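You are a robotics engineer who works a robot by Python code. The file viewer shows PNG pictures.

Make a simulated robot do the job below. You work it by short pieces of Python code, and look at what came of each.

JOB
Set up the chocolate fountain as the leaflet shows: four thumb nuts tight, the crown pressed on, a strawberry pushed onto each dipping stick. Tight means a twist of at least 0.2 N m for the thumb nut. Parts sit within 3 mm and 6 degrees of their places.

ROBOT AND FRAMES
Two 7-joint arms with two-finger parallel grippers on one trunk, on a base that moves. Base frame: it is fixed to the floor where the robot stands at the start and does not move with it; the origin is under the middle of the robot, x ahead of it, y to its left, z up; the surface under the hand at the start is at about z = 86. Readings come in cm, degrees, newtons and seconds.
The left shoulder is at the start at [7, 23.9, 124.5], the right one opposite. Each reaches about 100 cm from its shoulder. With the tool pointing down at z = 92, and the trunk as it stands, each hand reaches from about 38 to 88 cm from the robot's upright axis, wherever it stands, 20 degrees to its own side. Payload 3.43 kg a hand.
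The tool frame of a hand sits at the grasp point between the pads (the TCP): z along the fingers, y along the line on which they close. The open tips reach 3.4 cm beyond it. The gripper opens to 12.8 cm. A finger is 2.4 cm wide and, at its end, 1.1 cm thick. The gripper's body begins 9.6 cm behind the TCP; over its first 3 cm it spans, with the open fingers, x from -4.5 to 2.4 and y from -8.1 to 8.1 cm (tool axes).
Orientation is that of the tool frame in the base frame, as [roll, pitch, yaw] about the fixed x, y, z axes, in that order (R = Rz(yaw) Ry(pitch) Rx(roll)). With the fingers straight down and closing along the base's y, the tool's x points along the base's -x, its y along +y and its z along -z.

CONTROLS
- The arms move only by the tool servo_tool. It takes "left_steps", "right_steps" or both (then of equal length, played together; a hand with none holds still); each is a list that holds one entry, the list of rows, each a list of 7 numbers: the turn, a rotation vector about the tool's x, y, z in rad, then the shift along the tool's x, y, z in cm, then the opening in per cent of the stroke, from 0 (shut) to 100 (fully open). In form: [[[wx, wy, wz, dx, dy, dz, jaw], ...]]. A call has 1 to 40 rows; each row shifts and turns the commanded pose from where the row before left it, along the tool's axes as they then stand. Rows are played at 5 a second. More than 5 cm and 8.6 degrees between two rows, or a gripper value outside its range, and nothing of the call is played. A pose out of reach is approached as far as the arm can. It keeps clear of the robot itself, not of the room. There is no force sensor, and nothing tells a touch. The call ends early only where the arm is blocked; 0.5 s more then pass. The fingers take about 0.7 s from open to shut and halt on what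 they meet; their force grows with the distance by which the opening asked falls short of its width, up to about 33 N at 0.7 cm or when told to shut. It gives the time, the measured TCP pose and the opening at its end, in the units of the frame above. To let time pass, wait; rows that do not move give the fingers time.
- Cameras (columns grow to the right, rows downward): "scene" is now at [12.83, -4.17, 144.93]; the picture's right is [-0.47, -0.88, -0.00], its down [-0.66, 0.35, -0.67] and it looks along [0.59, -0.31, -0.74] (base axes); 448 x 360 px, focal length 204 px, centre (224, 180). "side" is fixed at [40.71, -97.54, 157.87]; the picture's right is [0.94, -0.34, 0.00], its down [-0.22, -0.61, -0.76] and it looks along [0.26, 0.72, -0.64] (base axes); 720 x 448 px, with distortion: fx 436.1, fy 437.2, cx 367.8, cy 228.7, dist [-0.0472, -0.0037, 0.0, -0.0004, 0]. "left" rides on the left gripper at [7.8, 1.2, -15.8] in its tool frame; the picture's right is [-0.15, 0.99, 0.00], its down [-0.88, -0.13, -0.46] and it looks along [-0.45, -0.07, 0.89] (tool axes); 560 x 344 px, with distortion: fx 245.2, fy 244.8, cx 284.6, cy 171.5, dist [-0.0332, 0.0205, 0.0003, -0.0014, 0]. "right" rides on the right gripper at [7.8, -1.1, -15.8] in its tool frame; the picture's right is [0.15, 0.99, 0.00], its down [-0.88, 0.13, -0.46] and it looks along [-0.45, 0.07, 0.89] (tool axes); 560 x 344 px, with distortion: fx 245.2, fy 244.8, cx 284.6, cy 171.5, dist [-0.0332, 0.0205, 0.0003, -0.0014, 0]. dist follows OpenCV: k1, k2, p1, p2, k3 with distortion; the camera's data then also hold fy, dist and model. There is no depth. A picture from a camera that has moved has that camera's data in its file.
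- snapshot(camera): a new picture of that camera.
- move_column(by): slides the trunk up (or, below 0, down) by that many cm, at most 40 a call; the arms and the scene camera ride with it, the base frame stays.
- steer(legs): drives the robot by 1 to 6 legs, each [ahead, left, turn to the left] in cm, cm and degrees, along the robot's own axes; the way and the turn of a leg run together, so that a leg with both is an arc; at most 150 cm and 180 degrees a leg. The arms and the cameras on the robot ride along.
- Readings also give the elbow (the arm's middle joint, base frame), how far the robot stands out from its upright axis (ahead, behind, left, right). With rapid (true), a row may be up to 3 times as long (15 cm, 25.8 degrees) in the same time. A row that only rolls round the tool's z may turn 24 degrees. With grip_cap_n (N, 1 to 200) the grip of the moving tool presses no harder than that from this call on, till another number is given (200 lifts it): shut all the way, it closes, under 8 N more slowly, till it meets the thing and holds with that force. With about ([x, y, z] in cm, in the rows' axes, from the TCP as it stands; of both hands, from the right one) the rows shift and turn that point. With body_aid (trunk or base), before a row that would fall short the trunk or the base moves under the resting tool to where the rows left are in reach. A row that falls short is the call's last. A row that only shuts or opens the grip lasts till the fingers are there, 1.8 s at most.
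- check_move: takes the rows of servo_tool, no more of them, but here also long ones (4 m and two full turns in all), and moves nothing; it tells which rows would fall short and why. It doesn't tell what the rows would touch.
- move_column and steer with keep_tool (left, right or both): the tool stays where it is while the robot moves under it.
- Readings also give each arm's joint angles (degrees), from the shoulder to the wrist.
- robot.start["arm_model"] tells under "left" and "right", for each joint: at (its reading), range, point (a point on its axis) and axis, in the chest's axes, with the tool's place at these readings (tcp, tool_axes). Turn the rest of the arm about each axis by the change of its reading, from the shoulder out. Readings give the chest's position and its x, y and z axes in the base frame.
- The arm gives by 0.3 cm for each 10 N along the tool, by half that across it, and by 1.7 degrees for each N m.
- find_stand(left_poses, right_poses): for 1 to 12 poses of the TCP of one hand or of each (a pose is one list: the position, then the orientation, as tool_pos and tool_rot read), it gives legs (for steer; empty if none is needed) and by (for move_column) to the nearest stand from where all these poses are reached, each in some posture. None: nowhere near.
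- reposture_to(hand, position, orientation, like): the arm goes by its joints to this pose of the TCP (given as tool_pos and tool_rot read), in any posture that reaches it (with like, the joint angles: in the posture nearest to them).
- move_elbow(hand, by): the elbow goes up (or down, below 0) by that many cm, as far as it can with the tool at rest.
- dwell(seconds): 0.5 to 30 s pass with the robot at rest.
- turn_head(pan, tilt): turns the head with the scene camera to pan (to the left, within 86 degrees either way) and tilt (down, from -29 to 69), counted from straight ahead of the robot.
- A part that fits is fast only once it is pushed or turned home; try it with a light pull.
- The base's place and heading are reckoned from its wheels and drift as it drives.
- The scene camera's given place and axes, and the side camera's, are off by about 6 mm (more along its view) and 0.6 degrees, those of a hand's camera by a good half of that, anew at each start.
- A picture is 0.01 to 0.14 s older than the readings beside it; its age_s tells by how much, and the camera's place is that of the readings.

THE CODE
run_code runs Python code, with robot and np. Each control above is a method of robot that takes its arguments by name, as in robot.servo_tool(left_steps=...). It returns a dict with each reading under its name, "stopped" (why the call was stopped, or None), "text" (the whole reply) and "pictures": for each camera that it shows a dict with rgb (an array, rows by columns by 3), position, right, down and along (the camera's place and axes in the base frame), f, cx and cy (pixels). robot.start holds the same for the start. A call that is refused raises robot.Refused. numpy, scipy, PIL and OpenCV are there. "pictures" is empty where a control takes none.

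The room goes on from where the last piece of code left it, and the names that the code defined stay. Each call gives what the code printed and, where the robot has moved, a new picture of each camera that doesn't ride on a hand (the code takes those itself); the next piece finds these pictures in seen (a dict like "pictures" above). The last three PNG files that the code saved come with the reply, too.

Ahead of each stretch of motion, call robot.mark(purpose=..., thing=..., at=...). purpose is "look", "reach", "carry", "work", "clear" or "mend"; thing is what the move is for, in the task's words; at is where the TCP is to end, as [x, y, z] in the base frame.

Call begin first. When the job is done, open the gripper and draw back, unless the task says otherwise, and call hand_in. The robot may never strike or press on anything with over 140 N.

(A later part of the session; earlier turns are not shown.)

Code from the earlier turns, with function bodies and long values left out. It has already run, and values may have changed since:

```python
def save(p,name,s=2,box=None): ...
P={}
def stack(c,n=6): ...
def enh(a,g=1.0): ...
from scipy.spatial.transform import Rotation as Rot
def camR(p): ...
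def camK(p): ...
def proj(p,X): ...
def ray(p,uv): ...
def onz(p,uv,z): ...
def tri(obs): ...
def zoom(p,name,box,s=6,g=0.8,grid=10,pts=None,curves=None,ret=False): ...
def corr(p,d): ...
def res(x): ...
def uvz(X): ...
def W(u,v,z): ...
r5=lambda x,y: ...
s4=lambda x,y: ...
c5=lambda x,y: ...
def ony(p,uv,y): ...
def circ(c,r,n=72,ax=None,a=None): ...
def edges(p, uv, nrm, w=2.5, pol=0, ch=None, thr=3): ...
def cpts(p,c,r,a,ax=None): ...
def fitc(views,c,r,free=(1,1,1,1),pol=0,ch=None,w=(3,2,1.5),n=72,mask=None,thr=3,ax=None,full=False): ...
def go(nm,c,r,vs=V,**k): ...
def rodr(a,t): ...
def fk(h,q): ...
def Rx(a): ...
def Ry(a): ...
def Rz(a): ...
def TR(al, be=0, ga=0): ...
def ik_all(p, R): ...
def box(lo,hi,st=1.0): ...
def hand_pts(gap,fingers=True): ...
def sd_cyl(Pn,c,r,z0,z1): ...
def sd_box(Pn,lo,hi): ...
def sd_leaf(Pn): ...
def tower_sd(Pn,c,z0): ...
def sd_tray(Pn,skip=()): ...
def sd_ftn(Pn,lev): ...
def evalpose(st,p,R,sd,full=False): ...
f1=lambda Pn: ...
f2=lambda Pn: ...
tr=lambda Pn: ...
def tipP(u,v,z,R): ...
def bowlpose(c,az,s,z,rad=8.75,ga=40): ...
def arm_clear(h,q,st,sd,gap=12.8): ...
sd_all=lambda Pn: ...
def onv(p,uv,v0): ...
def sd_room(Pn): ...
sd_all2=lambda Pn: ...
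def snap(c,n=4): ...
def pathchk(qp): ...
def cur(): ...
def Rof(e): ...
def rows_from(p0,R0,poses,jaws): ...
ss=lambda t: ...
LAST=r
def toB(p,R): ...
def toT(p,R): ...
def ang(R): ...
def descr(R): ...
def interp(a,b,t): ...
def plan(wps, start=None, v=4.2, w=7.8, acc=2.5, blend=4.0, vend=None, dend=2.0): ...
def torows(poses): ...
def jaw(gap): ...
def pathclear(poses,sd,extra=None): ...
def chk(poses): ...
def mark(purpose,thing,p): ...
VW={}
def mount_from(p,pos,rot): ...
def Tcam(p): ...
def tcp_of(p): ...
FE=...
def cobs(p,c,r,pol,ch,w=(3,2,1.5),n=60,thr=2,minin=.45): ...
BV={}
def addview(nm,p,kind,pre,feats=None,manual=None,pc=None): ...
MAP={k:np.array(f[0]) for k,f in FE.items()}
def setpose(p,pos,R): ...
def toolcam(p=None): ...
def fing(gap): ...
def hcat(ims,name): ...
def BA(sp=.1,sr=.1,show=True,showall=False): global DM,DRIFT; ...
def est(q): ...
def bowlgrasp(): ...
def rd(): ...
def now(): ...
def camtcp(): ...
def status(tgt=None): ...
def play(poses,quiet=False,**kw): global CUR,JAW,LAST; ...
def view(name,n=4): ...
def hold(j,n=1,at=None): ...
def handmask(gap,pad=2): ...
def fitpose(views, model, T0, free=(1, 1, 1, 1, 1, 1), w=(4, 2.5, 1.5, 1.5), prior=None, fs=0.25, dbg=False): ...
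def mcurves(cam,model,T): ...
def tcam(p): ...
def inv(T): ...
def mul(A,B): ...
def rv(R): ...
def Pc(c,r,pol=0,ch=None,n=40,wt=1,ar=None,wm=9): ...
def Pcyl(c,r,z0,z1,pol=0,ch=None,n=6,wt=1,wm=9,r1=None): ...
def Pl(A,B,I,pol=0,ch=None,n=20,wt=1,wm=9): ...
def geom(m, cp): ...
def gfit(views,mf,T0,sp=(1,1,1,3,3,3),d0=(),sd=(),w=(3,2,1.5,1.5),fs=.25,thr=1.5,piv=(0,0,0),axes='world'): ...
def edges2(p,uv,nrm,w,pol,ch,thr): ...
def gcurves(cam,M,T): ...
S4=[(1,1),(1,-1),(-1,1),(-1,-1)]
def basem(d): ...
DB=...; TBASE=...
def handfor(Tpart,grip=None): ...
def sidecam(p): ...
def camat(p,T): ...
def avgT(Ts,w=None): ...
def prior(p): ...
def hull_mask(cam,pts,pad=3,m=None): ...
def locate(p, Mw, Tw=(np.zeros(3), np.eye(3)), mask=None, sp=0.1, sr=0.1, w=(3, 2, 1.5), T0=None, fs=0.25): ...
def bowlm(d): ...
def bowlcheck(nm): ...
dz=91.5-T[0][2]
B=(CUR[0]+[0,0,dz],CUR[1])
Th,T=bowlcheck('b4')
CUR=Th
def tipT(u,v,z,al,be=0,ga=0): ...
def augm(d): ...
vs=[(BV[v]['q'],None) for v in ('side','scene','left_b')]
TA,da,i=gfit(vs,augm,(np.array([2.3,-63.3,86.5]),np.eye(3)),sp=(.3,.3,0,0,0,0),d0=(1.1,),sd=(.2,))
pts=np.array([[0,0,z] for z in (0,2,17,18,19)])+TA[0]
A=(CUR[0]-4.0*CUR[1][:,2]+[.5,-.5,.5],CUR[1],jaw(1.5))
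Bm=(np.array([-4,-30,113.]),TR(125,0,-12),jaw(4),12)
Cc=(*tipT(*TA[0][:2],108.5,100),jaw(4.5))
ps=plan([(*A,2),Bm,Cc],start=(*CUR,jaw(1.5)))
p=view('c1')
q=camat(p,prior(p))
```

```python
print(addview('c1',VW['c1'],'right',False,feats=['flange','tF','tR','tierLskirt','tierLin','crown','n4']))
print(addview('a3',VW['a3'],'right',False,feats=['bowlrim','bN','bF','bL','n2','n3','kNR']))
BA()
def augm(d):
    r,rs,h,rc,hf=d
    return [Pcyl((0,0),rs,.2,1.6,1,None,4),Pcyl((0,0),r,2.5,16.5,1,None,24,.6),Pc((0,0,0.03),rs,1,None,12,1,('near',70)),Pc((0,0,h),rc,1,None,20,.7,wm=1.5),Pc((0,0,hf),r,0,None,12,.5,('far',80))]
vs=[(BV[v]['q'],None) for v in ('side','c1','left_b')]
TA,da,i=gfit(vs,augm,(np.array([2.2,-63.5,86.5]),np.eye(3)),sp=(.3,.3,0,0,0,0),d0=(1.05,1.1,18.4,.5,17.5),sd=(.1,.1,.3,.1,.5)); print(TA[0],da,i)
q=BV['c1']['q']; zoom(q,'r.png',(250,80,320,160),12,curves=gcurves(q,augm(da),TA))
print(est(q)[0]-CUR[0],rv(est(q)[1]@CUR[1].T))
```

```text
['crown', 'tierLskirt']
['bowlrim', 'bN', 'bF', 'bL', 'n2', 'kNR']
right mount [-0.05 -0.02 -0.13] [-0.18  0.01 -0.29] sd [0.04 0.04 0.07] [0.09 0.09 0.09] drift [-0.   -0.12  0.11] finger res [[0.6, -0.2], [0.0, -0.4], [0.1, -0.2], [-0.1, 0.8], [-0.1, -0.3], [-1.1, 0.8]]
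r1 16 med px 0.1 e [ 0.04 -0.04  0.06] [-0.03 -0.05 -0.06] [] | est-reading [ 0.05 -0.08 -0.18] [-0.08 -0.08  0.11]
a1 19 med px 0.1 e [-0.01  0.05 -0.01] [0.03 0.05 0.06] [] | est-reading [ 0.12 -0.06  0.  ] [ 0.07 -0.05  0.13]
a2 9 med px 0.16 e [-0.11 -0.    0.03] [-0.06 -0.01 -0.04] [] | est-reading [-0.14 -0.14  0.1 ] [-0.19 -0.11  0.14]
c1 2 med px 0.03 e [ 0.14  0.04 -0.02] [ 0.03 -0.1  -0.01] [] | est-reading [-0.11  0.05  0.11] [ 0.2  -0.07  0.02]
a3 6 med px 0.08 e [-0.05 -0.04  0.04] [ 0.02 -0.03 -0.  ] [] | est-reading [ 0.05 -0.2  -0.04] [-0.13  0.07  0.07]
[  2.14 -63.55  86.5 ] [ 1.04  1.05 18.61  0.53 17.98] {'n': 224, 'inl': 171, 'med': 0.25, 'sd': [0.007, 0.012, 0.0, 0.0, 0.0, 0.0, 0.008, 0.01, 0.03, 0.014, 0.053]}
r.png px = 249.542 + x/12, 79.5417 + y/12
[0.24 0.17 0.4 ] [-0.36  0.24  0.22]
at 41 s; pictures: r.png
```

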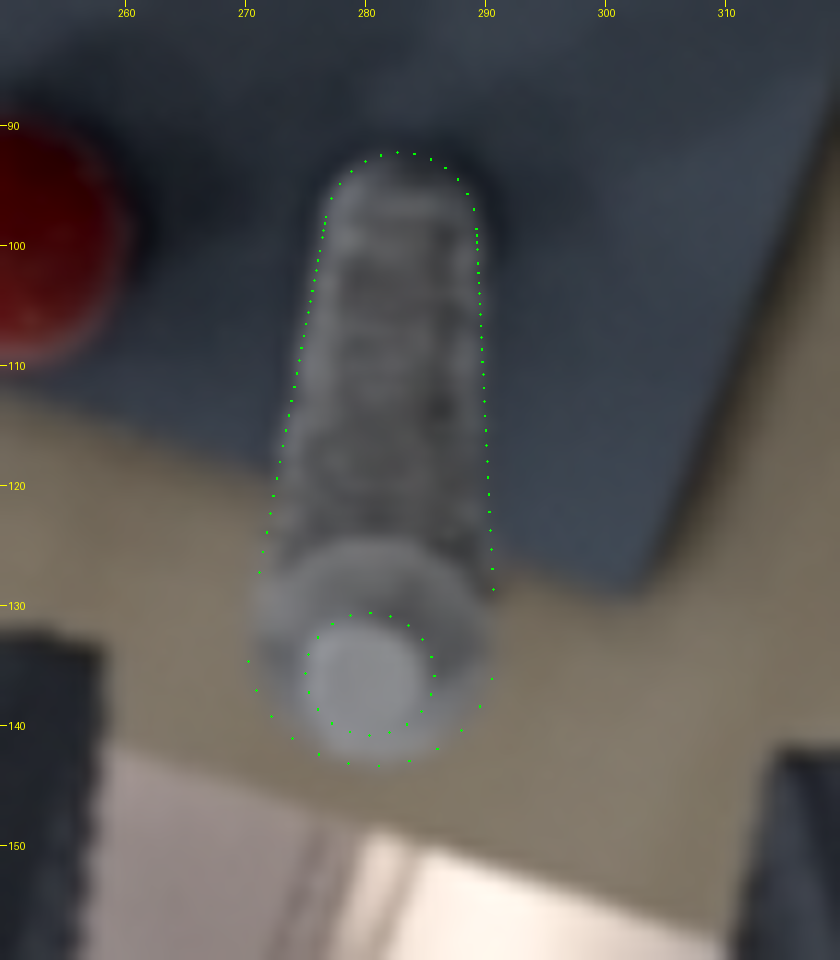

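```python
CUR=est(BV['c1']['q'])
A=tipT(*TA[0][:2],106,100); B=tipT(*TA[0][:2],100.6,100)
mark('reach','auger',B[0]); play(plan([(*A,jaw(3.8),1.5),(*B,jaw(3.0))],v=2.2))
p=view('c2'); T0=prior(p); q=camat(p,T0)
MA=augm(da)
T,_,i=gfit([(q,handmask(p['gap']))],lambda d:MA,TA,sp=(.3,.3,.05,.1,.1,0)); print('auger in tool',mul(inv(T0),T)[0],mul(inv(T0),(T[0]+T[1]@[0,0,16],T[1]))[0],i)
zoom(q,'r.png',(240,80,330,220),8,curves=gcurves(q,MA,T))
```

```text
t=42.7 stop=None read tips [  2.09 -63.53 100.6 ] ori [99.7  0.2  0. ] gap 3.03 q [84.9, 95.6, -113.0, 52.4, -71.8, 68.3, -111.4] elbow [-28. -54. 139.] chest z 140.45
   read-cmd [-0.05  0.03  0.  ] rot [-0.2  -0.03 -0.3 ] | cam-cmd [-0.   -0.13 -0.02] rot [-0.25  0.14 -0.28]
auger in tool [ 0.06  0.13 17.45] [-0.02  0.11  1.45] {'n': 59, 'inl': 39, 'med': 0.25, 'sd': [0.012, 0.018, 0.046, 0.065, 0.057, 0.0]}
r.png px = 239.562 + x/8, 79.5625 + y/8
at 43 s; pictures: scene, side, r.png
```

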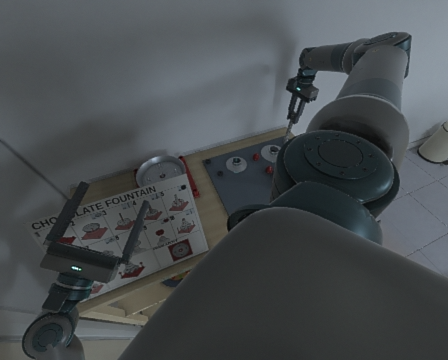

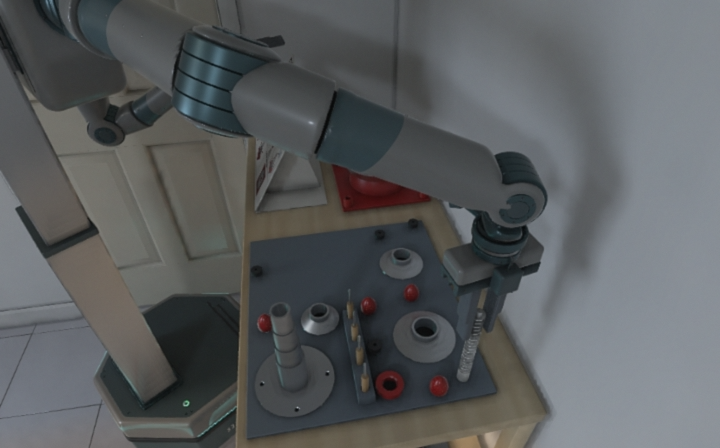

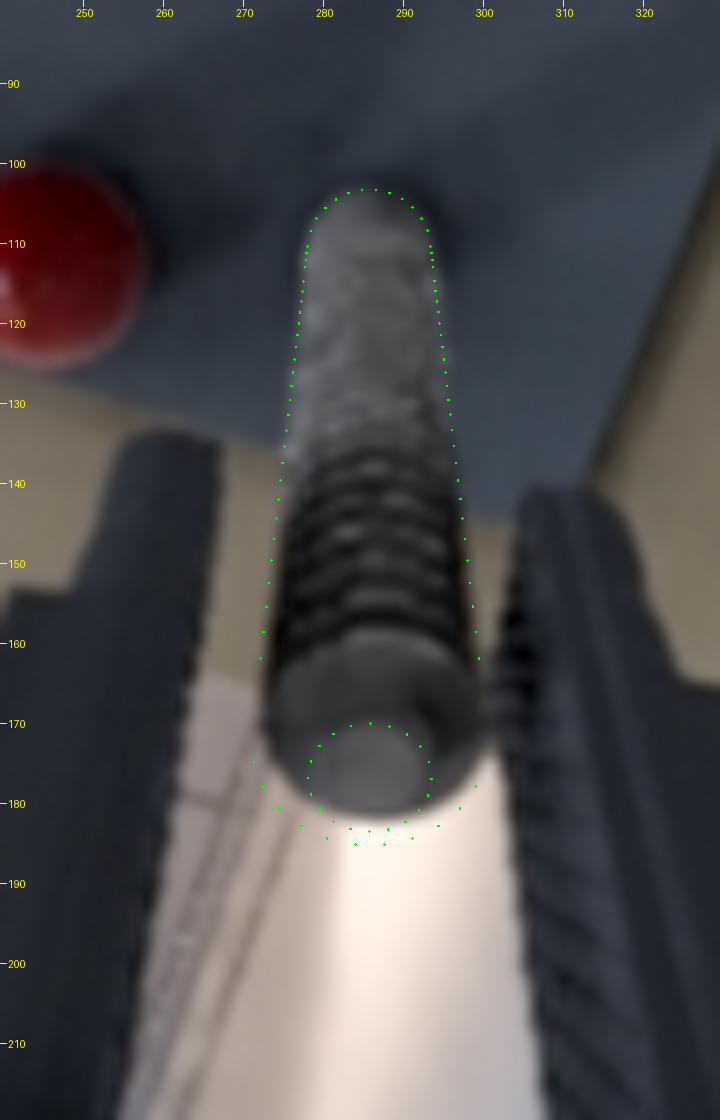

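```python
GRIP=mul(inv(T0),T); sh=CUR[1]@[0,.12,0]; A=(CUR[0]+sh,CUR[1])
play([(*A,jaw(2.4)),(*A,0)]); p=view('c3'); GRIP=(GRIP[0]-[0,.12,0],GRIP[1])
print('gap',LAST['right_finger_gap'])
if 1.0<LAST['right_finger_gap']<2.4:
    B=(np.array([0.02,-.11,CUR[0][2]+95.6-86.5]),CUR[1])
    ps=plan([(CUR[0]+[0,1,12.],CUR[1],0,7),(B[0]+[0,-6,3],CUR[1],0,6),(*B,0)]); chk(ps); print([(x[0]-[0,0,17.45]).round(1).tolist() for x in ps])
    mark('carry','auger',B[0]-[0,0,3.9]); play(ps); p=view('c4'); VW['c4s']=snap('side')
    q=camat(p,prior(p)); zoom(q,'r.png',(170,0,420,200),5.5,curves=gcurves(q,MA,mul(prior(p),GRIP)))
    zoom(VW['c4s'],'s.png',(335,80,430,200),9)
```

```text
t=43.3 stop=None read tips [  2.1  -63.44 100.49] ori [99.5  0.3  0.3] gap 1.95 q [84.8, 95.3, -113.1, 52.0, -71.6, 68.4, -111.5] elbow [-29. -54. 139.] chest z 140.45
   read-cmd [-0.14  0.1  -0.11] rot [-0.35  0.24 -0.5 ] | cam-cmd [-0.14 -0.05 -0.02] rot [-0.37  0.22 -0.44]
gap 1.95
20 rows: every row is in reach
[[2.3, -63.4, 87.6], [2.3, -63.2, 90.2], [2.3, -62.8, 94.2], [2.2, -60.5, 97.5], [2.0, -56.6, 98.6], [1.9, -52.5, 98.6], [1.7, -48.4, 98.6], [1.5, -44.2, 98.6], [1.4, -40.1, 98.6], [1.2, -36.0, 98.6], [1.0, -31.9, 98.6], [0.9, -27.8, 98.6], [0.7, -23.7, 98.6], [0.6, -19.6, 98.6], [0.4, -15.4, 98.6], [0.2, -11.3, 98.6], [0.1, -7.2, 98.5], [0.0, -3.4, 97.3], [0.0, -1.1, 96.1], [0.0, -0.1, 95.6]]
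t=47.7 stop=None read tips [  0.02  -0.03 109.4 ] ori [99.5  0.2  0.2] gap 1.99 q [90.8, 58.1, -96.9, 99.3, -90.6, 84.0, -23.4] elbow [-11. -32. 140.] chest z 140.44
   read-cmd [ 0.01  0.1  -0.3 ] rot [-0.23  0.16 -0.5 ] | cam-cmd [-0.07  0.19 -0.15] rot [-0.16  0.25 -0.36]
r.png px = 169.591 + x/5.5, -0.409091 + y/5.5
s.png px = 334.556 + x/9, 79.5556 + y/9
at 48 s; pictures: scene, side, r.png, s.png
```

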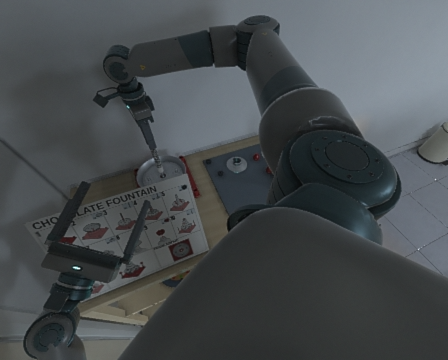

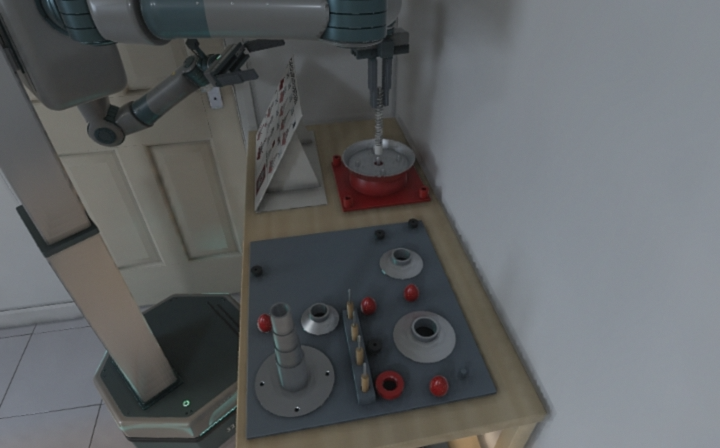

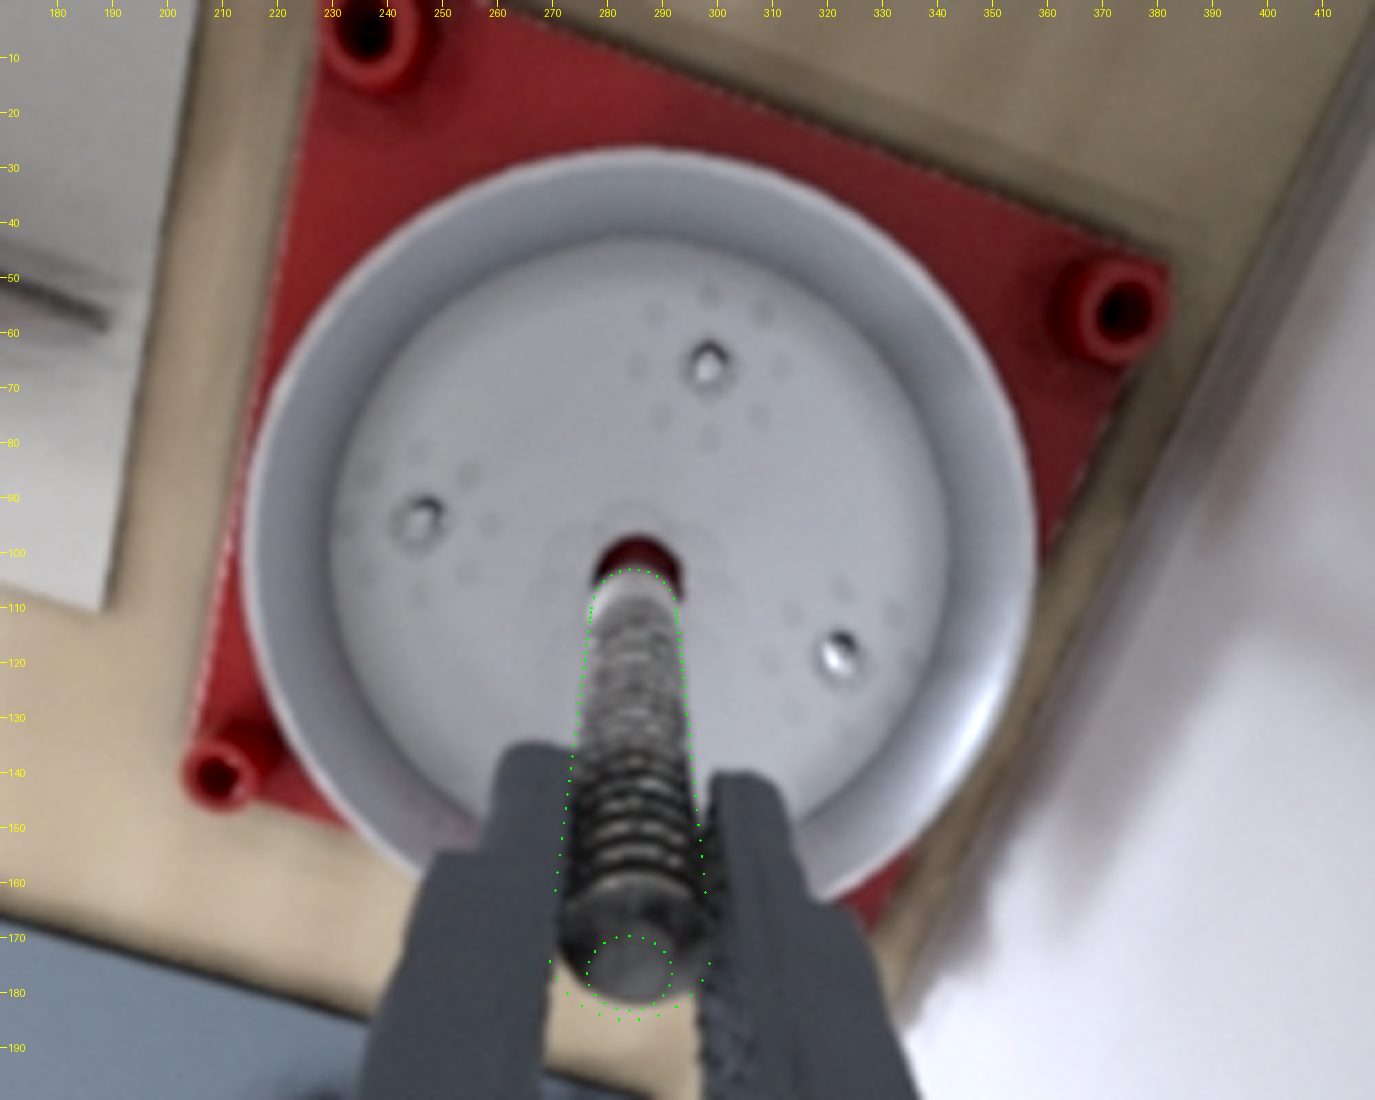

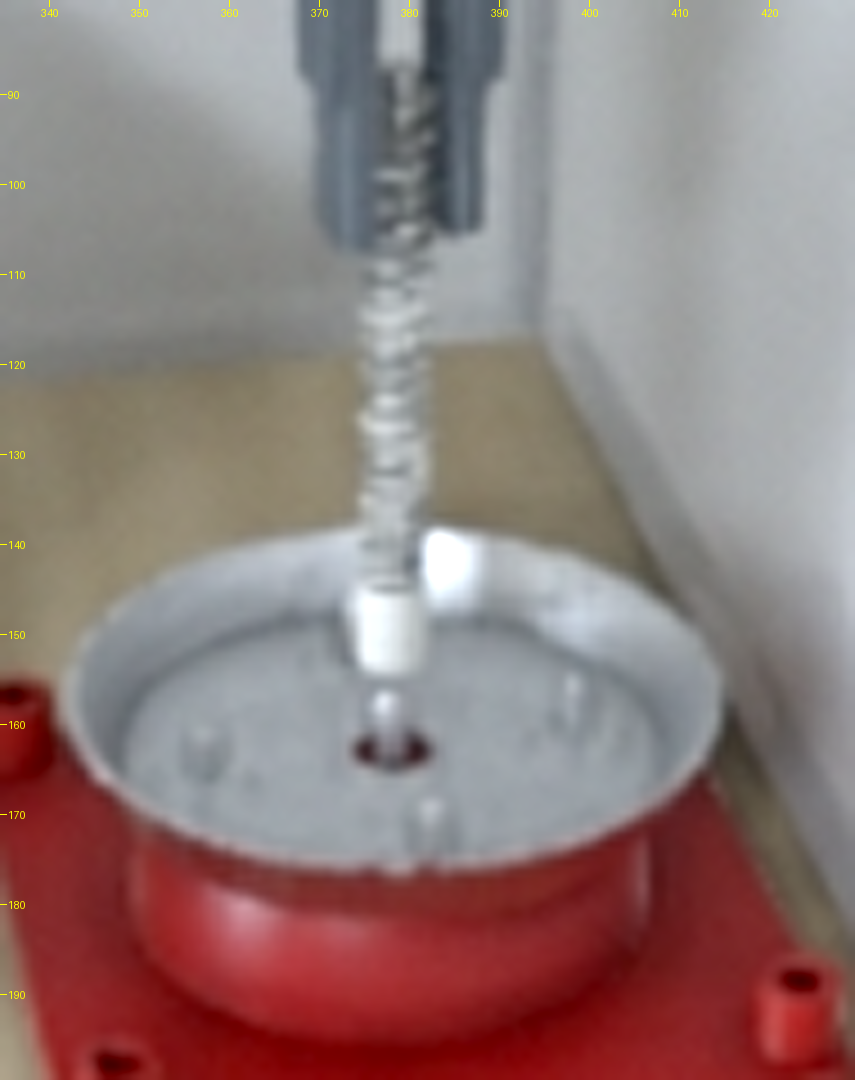

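```python
p=VW['c4']; T0=prior(p); q=camat(p,T0)
bowlhull=np.concatenate([circ([0,-.1,94.3],10,40),circ([0,-.1,91.7],8.6,40)])
def basem2():
    zt,rt,zk,rko,rki,ks,rs,rsh,hp,zp=DB; M=[]
    for a,b in S4: M+=[Pc((a*ks,b*ks,zk),rki+.03,-1,[1,0,0],20,.7,wm=2),Pc((a*ks,b*ks,zk),rko,1,[1,0,0],16,.5,('far',80),wm=2)]
    c=[(hp,hp,zp),(hp,-hp,zp),(-hp,-hp,zp),(-hp,hp,zp)]
    for i in range(4): A,B=np.array(c[i]),np.array(c[(i+1)%4]); M.append(Pl(A+(B-A)*.15,B-(B-A)*.15,(0,0,zp),1,[1,-1,0],16,.4,wm=2))
    return M
MB2=basem2()
Th,i=locate(p,MB2,TBASE,hull_mask(q,bowlhull)); print('hand-prior',Th[0]-T0[0],rv(Th[1]@T0[1].T),'hand-cmd',Th[0]-CUR[0],rv(Th[1]@CUR[1].T),i)
q=camat(p,Th); sq=sidecam(VW['c4s']); Ta=mul(Th,GRIP); ah=np.concatenate([circ([0,0,0],1.1,12),circ([0,0,18],1.1,12)])@Ta[1].T+Ta[0]
MBR=[Pc((0,0,2.59),10.03,0,None,80,1),Pc((0,0,.39),1.21,-1,None,30,.6)]
TBW,_,i=gfit([(q,hull_mask(q,ah,1,handmask(2))),(sq,hull_mask(sq,ah,1))],lambda d:MBR,(np.array([.02,-.11,91.7]),np.eye(3)),sp=(.2,.2,.2,.3,.3,0),w=(2,1.5)); print('bowl',TBW[0],rv(TBW[1]),i)
MA2=[Pcyl((0,0),1.05,.2,1.6,0,None,5),Pcyl((0,0),1.04,2.5,14,0,None,20,.5),Pc((0,0,0.03),1.05,1,None,14,1,('near',70))]
Ta,_,i=gfit([(q,handmask(2)),(sq,None)],lambda d:MA2,Ta,sp=(.15,.15,.04,.5,.5,0),w=(2,1.5)); print('auger',Ta[0],rv(Ta[1]),i)
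hcat([zoom(q,'',(265,85,305,140),14,ret=True,curves=gcurves(q,MA2,Ta)),zoom(sq,'',(360,115,400,170),14,ret=True,curves=gcurves(sq,MA2,Ta),pts=proj(sq,[[.02,-.11,94.2]]))],'r.png')
```

```text
hand-prior [ 0.08 -0.08  0.01] [-0.06 -0.01  0.07] hand-cmd [ 0.05  0.06 -0.22] [-0.25  0.2  -0.36] {'n': 104, 'inl': 65, 'med': 0.28, 'sd': [0.043, 0.042, 0.035, 0.087, 0.088, 0.058]}
bowl [ 0.08  0.   91.66] [-0.12  0.19  0.  ] {'n': 179, 'inl': 168, 'med': 0.14, 'sd': [0.007, 0.008, 0.013, 0.095, 0.112, 0.0]}
auger [ 0.01 -0.02 95.41] [ 0.54  0.21 -0.07] {'n': 96, 'inl': 75, 'med': 0.18, 'sd': [0.013, 0.013, 0.022, 0.32, 0.165, 0.0]}
at 48 s; pictures: r.png
```

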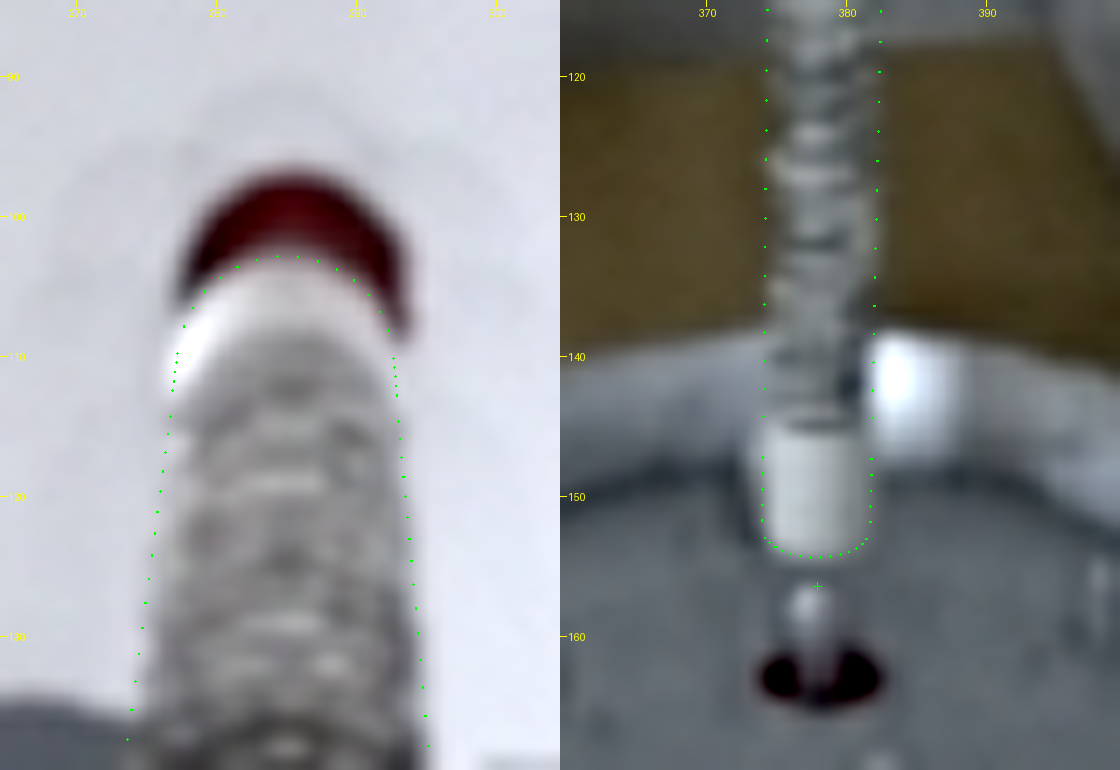

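```python
CUR=Th; GRIP=mul(inv(Th),(Ta[0],Rot.from_rotvec(np.radians([.1,.2,0])).as_matrix()))
A=handfor((np.array([.03,-.07,94.5]),np.eye(3))); B=handfor((np.array([.03,-.07,93.2]),np.eye(3)))
play(plan([(*A,0,.2),(*B,0)],v=.55,w=1))
MSC=[Pc(TBASE[1].T@(TBW[0]-TBASE[0])+[0,0,2.59],10.03,0,None,80,1)]
def locF(p,extra=None,hull=None,**k):
    T0=prior(p); q=camat(p,T0); m1=hull_mask(q,bowlhull); m0=handmask(p['gap'])
    if hull is not None:
        for h in hull: m0=hull_mask(q,h,2,m0)
    T,_,i=gfit2(q,[(MB2,m1|m0),(MSC+(extra or []),m0)],T0,**k); 
    print('hand-prior',T[0]-T0[0],rv(T[1]@T0[1].T),'hand-cmd',T[0]-CUR[0],rv(T[1]@CUR[1].T),i); return T
def gfit2(q,groups,T0,sp=.1,sr=.1,w=(3,2,1.5),Tw=None):
    Tw=Tw or TBASE; M=[]; cp=Tw[1].T@(q['position']-Tw[0])
    for ms,mk in groups:
        for m in ms:
            # keep unmasked parts as point sets
            A,B,I=geom(m,cp); Xw=A@Tw[1].T+Tw[0]
            if ((Xw-q['position'])@q['along']).min()<2: continue
            uv=proj(q,Xw); ii=np.clip(uv.round().astype(int),0,[559,343]); ok=~mk[ii[:,1],ii[:,0]]&(abs(uv-ii).max(1)<1)
            if ok.any(): M.append(('p',A[ok],B[ok],I[ok],m[-1]))
    T,_,i=gfit([(q,None)],lambda d:M,Tw,sp=(sp,sp,sp,sr,sr,sr),w=w,piv=Tw[1].T@(T0[0]-Tw[0]))
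    return mul(mul(Tw,inv(T)),T0),None,i
_geom=geom
def geom(m,cp): return m[1:4] if m[0]=='p' else _geom(m,cp)
def augcheck(nm):
    p=view(nm); sq=sidecam(snap('side')); Ta=mul(prior(p),GRIP); ah=np.concatenate([circ([0,0,0],1.1,12),circ([0,0,18],1.1,12)])@Ta[1].T+Ta[0]
    Th=locF(p,hull=[ah]); q=camat(p,Th); Ta=mul(Th,GRIP); print('auger by grip',Ta[0])
    hcat([zoom(q,'',(255,85,315,190),7.5,ret=True,curves=gcurves(q,MA2,Ta)),zoom(sq,'',(355,85,405,175),9,ret=True,curves=gcurves(sq,MA2,Ta))],'r.png'); return Th,Ta
Th,Ta=augcheck('c5')
```

```text
t=49.6 stop=None read tips [  0.01  -0.12 107.38] ori [99.7 -0.  -0.1] gap 1.99 q [88.8, 58.1, -97.3, 99.1, -92.2, 81.8, -23.5] elbow [-11. -31. 140.] chest z 140.44
   read-cmd [-0.03 -0.06  0.11] rot [ 0.37 -0.1   0.06] | cam-cmd [ 0.08 -0.1   0.06] rot [ 0.32 -0.03  0.07]
hand-prior [ 0.05  0.01 -0.06] [-0.05  0.    0.07] hand-cmd [ 0.08 -0.07  0.03] [ 0.29 -0.06  0.14] {'n': 156, 'inl': 126, 'med': 0.21, 'sd': [0.027, 0.026, 0.019, 0.075, 0.076, 0.056]}
auger by grip [ 0.13 -0.05 93.23]
at 50 s; pictures: scene, side, r.png
```

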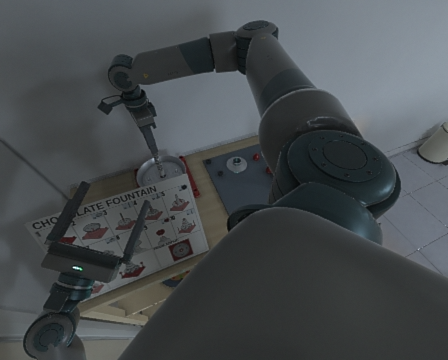

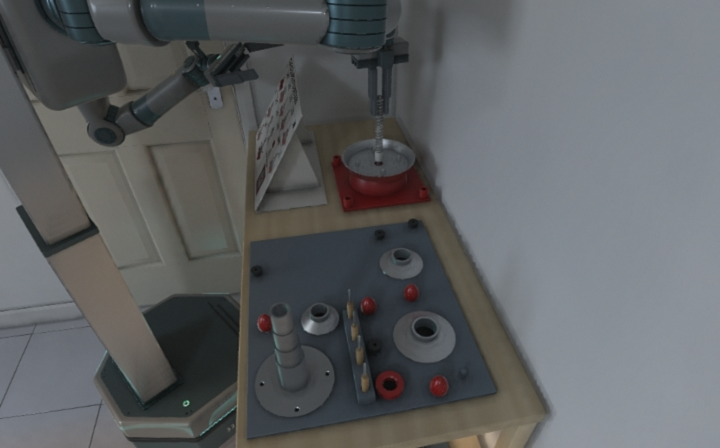

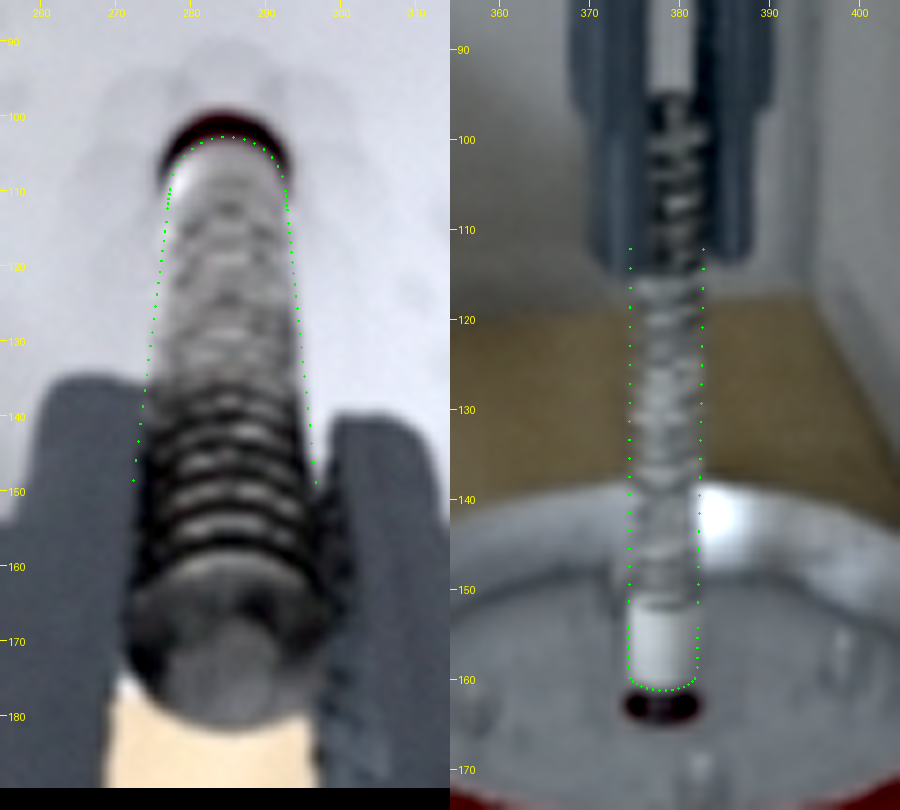

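```python
B=(CUR[0]+[-.04,0,91.5-93.22],CUR[1]); play(plan([(*B,0)],v=.55,w=1)); Th,Ta=augcheck('c6')
```

```text
t=51.0 stop=None read tips [  0.05   0.02 105.68] ori [99.7 -0.  -0.1] gap 1.99 q [87.2, 57.8, -97.6, 98.7, -93.3, 80.3, -23.4] elbow [-12. -32. 139.] chest z 140.44
   read-cmd [0.06 0.08 0.13] rot [ 0.37 -0.1   0.06] | cam-cmd [ 0.11 -0.08  0.13] rot [ 0.3  -0.04  0.02]
hand-prior [ 0.   -0.01  0.04] [-0.05 -0.04  0.07] hand-cmd [ 0.09 -0.01  0.17] [ 0.29 -0.11  0.11] {'n': 152, 'inl': 120, 'med': 0.24, 'sd': [0.025, 0.024, 0.017, 0.078, 0.077, 0.051]}
auger by grip [ 0.11  0.01 91.65]
at 51 s; pictures: scene, side, r.png
```

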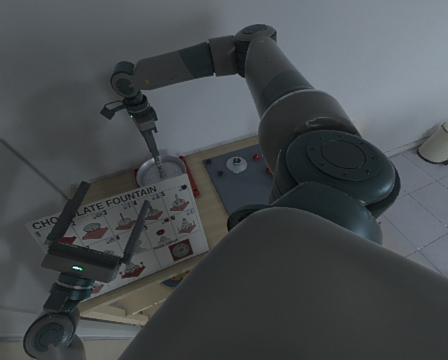

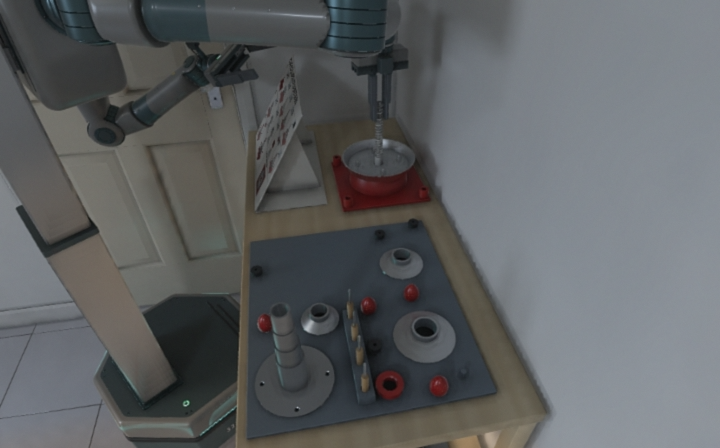

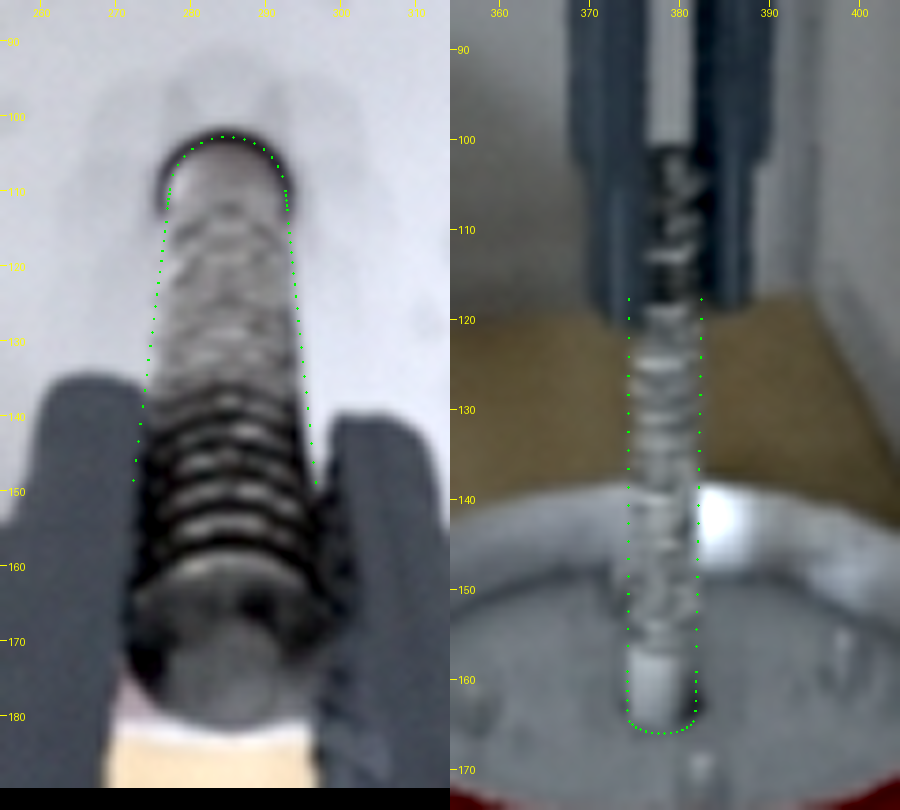

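```python
CUR=(CUR[0]+[.08,-.03,.03],Rot.from_rotvec(np.radians([.25,-.08,.1])).as_matrix()@CUR[1])
A=(CUR[0]+[0,0,8.],CUR[1]); mark('clear','auger',A[0])
play(hold(jaw(3.6),1)+plan([(*A,jaw(5))],start=(*CUR,jaw(3.6)),v=3))
p=view('c7'); sq=sidecam(snap('side',6)); VW['c7s']=sq; hq=snap('scene',6); VW['c7h']=hq
ah=np.concatenate([circ([0,0,91.7],1.2,12),circ([0,0,110.3],1.4,12)]); Th=locF(p,hull=[ah]); q=camat(p,Th)
MA3=[Pcyl((0,0),1.05,.6,1.6,0,None,3),Pcyl((0,0),1.04,2.5,17,0,None,30,.6),Pc((0,0,18.55),.52,1,None,20,.7,wm=1.5)]
Ta,_,i=gfit([(q,handmask(5)),(sq,None)],lambda d:MA3,(np.array([.04,-.06,91.66]),np.eye(3)),sp=(.05,.05,.03,1,1,0)); print(Ta[0],rv(Ta[1]),'top',Ta[0]+Ta[1]@[0,0,18.3],i)
hcat([zoom(q,'',(255,85,315,160),11,ret=True,curves=gcurves(q,MA3,Ta)),zoom(sq,'',(355,85,405,175),9,ret=True,curves=gcurves(sq,MA3,Ta))],'r.png')
```

```text
t=53.1 stop=None read tips [  0.17  -0.01 113.58] ori [99.7  0.  -0.2] gap 4.98 q [93.6, 58.6, -94.9, 99.9, -88.8, 87.7, -23.4] elbow [-11. -32. 142.] chest z 140.59
   read-cmd [ 0.09  0.08 -0.  ] rot [ 0.14 -0.12 -0.04] | cam-cmd [-0.07  0.01  0.02] rot [ 0.13 -0.11 -0.02]
hand-prior [ 0.03 -0.02 -0.16] [-0.03 -0.03  0.03] hand-cmd [ 0.04  0.02 -0.15] [ 0.11 -0.14 -0.  ] {'n': 178, 'inl': 142, 'med': 0.15, 'sd': [0.035, 0.034, 0.023, 0.075, 0.076, 0.053]}
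[ 0.09 -0.1  91.63] [-0.01  0.11  0.  ] top [  0.12  -0.09 109.93] {'n': 121, 'inl': 86, 'med': 0.25, 'sd': [0.021, 0.042, 0.024, 0.145, 0.085, 0.0]}
at 53 s; pictures: scene, side, r.png
```

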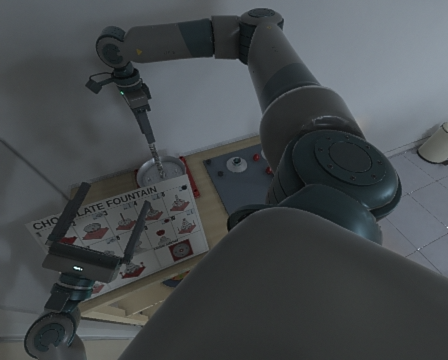

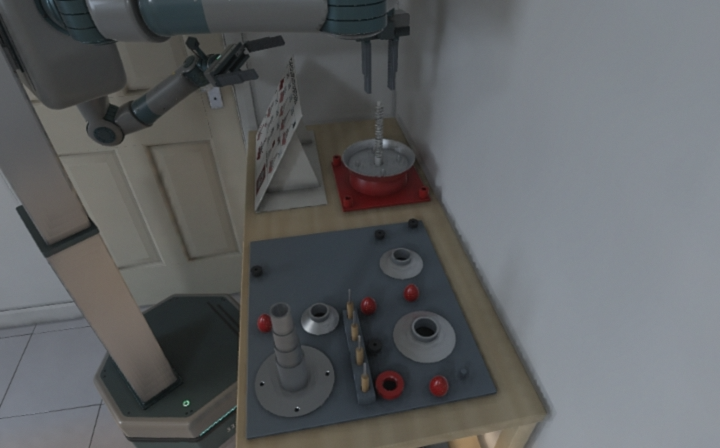

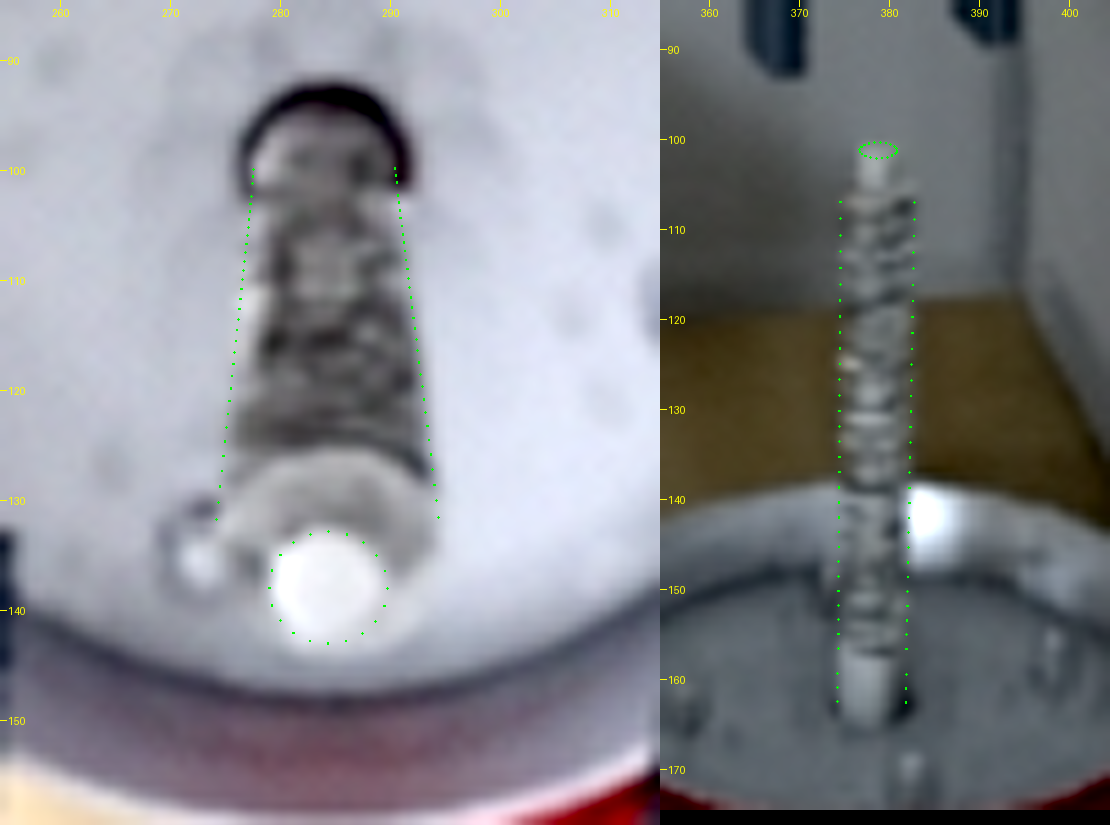

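```python
AUG=Ta; CUR=avgT([CUR,Th],[.4,.6])
tw=(MAP['Tin'][:2]+MAP['flange'][:2])/2; print(tw)
B=tipT(*tw,109.5,100); ps=plan([(np.array([-8,-25,119.]),CUR[1],jaw(5),12),(B[0]+[1,2,3],B[1],jaw(5),3),(*B,jaw(5))]); chk(ps)
def sd_now(Pn): return np.minimum.reduce([sd_room(Pn),sd_tray(Pn,('auger',)),sd_cyl(Pn,(0,0),1.2,90,110.3)])
print(pathclear(ps,sd_now))
mark('reach','tower',tipT(*tw,102.4,100)[0]); play(ps)
p=view('d1'); q=camat(p,prior(p)); zoom(q,'r.png',(130,0,460,240),4,grid=20,curves=[proj(q,circ(f[0],f[1],40 if f[1]>1.1 else 8)) for k,f in FE.items() if k[0]!='b'])
```

```text
[-27.21 -58.46]
18 rows: every row is in reach
[ 3.4  3.7  6.   9.5 12.9 14.4 16.  17.7 19.6 21.  19.2 16.4 12.7  9.4  7.1  6.   4.2  3.4]
t=57.3 stop=None read tips [-27.23 -58.41 109.82] ori [99.8  0.1 -0.1] gap 4.98 q [98.7, 142.1, -95.2, 114.6, -96.3, 92.9, -92.1] elbow [-61. -60. 136.] chest z 140.51
   read-cmd [-0.03  0.05  0.32] rot [-0.08 -0.12 -0.2 ] | cam-cmd [-0.11 -0.23  0.38] rot [-0.13 -0.09 -0.23]
r.png px = 129.625 + x/4, -0.375 + y/4
at 57 s; pictures: scene, side, r.png
```

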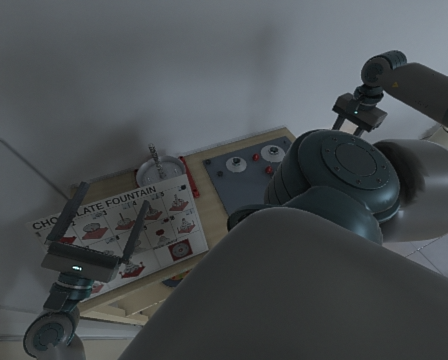

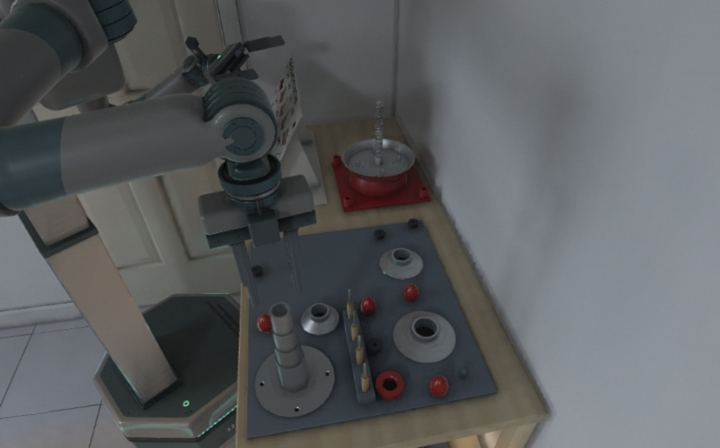

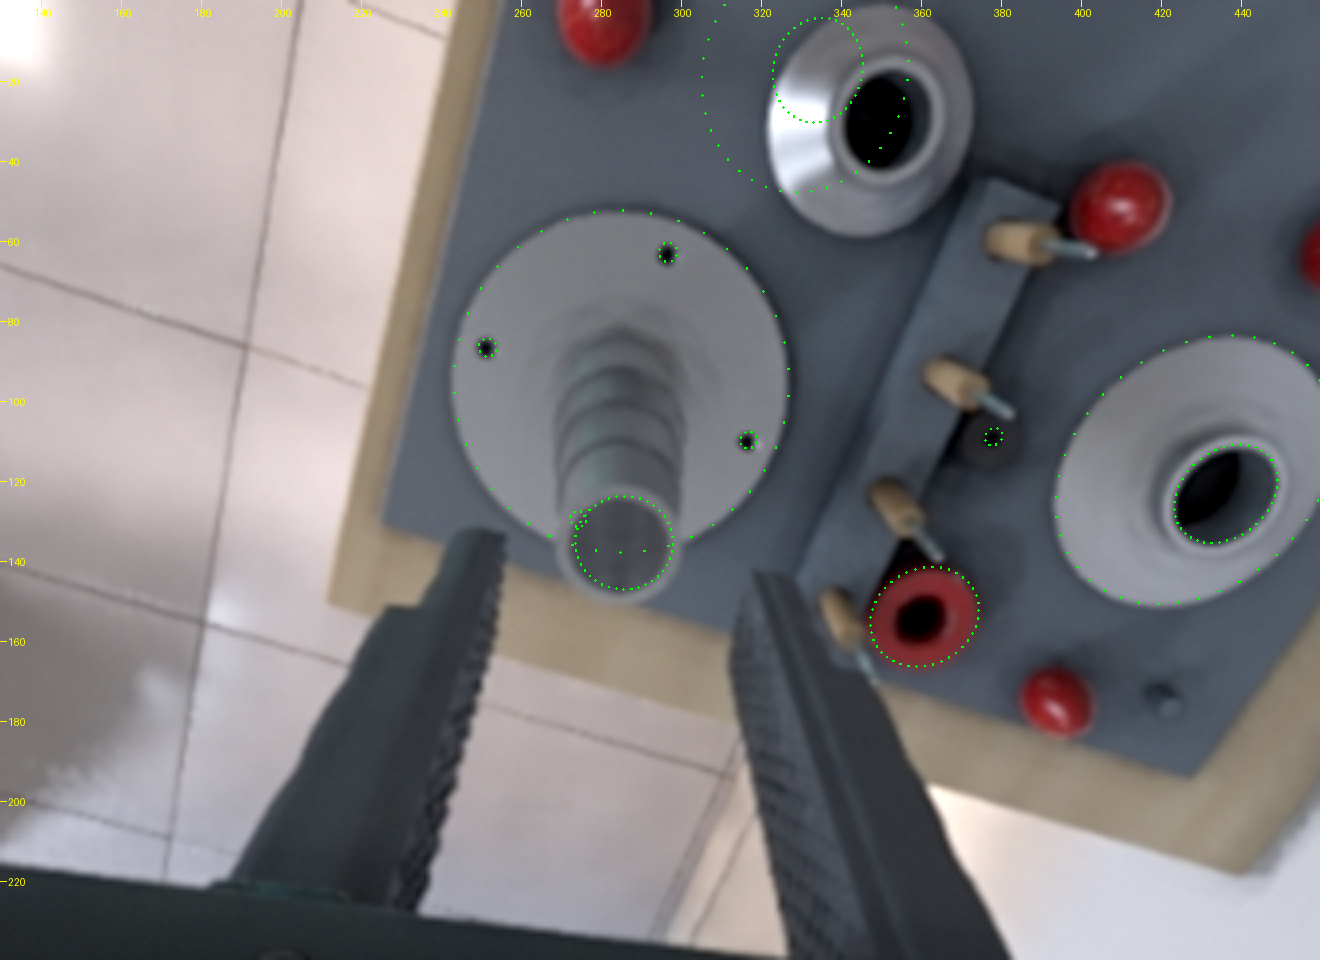

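```python
sn=snap('side',4); d=np.abs(sn['rgb']-P['side']['rgb']).mean(-1)
hcat([zoom(P['side'],'',(240,200,510,430),2.6,ret=True,grid=0),zoom(dict(rgb=np.repeat(np.clip(d,0,40)[...,None],3,2)),'',(240,200,510,430),2.6,ret=True,grid=0)],'s.png')
print(addview('d1',VW['d1'],'right',False,feats=['flange','tF','tL','tN','Tin','tierLskirt','tierLin','crown','n4']))
BA()
for k in ('a1','a2','a3','d1'):
    q=BV[k]['q']
    for c0 in ([-24.4,-45.4],[-22,-46.7],[-21.4,-46.4]):
        x,i=fitc([q],[*c0,86.77],3.82,free=(1,1,0,0),pol=1,w=(6,3,2)); print(k,c0,x,i)
```

```text
['flange', 'crown', 'tierLskirt', 'tierLin', 'tN', 'tF', 'tL', 'n4']
right mount [-0.04 -0.02 -0.16] [-0.19 -0.02 -0.31] sd [0.04 0.04 0.06] [0.08 0.09 0.09] drift [-0.03 -0.12  0.09] finger res [[0.6, -0.1], [-0.0, -0.3], [0.2, -0.1], [0.0, 0.8], [-0.3, -0.2], [-1.2, 0.8]]
r1 16 med px 0.1 e [ 0.02 -0.04  0.07] [-0.04 -0.04 -0.08] [] | est-reading [ 0.04 -0.08 -0.17] [-0.09 -0.07  0.1 ]
a1 19 med px 0.13 e [-0.03  0.03  0.  ] [0.03 0.05 0.04] [] | est-reading [ 0.1  -0.09  0.01] [ 0.07 -0.05  0.11]
a2 9 med px 0.15 e [-0.12 -0.03  0.04] [-0.06 -0.01 -0.06] [] | est-reading [-0.16 -0.17  0.12] [-0.2  -0.12  0.13]
c1 2 med px 0.03 e [ 0.12  0.   -0.01] [ 0.   -0.09 -0.02] [] | est-reading [-0.13  0.01  0.12] [ 0.17 -0.06  0.01]
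a3 6 med px 0.09 e [-0.06 -0.06  0.04] [ 0.01 -0.03 -0.01] [] | est-reading [ 0.04 -0.23 -0.04] [-0.13  0.06  0.06]
d1 8 med px 0.08 e [ 0.08  0.11 -0.08] [ 0.07 -0.    0.06] [] | est-reading [ 0.   -0.14 -0.03] [0.02 0.02 0.04]
a1 [-24.4, -45.4] [-24.44 -45.49  86.77   3.82] (72, 72, 0.12)
a1 [-22, -46.7] [-22.07 -46.37  86.77   3.82] (13, 7, 0.28)
a1 [-21.4, -46.4] [-21.1  -46.17  86.77   3.82] (7, 2, 0.86)
a2 [-24.4, -45.4] [-24.35 -46.07  86.77   3.82] (9, 5, 0.22)
a2 [-22, -46.7] [-21.38 -46.05  86.77   3.82] (38, 30, 0.12)
a2 [-21.4, -46.4] [-21.38 -46.05  86.77   3.82] (38, 30, 0.13)
a3 [-24.4, -45.4] [-24.61 -45.49  86.77   3.82] (6, 3, 0.5)
a3 [-22, -46.7] [-21.37 -46.07  86.77   3.82] (20, 18, 0.05)
a3 [-21.4, -46.4] [-21.37 -46.07  86.77   3.82] (19, 18, 0.11)
d1 [-24.4, -45.4] [-25.68 -45.53  86.77   3.82] (8, 5, 0.2)
d1 [-22, -46.7] [-21.46 -46.01  86.77   3.82] (66, 66, 0.11)
d1 [-21.4, -46.4] [-21.46 -46.01  86.77   3.82] (66, 66, 0.12)
at 57 s; pictures: s.png
```

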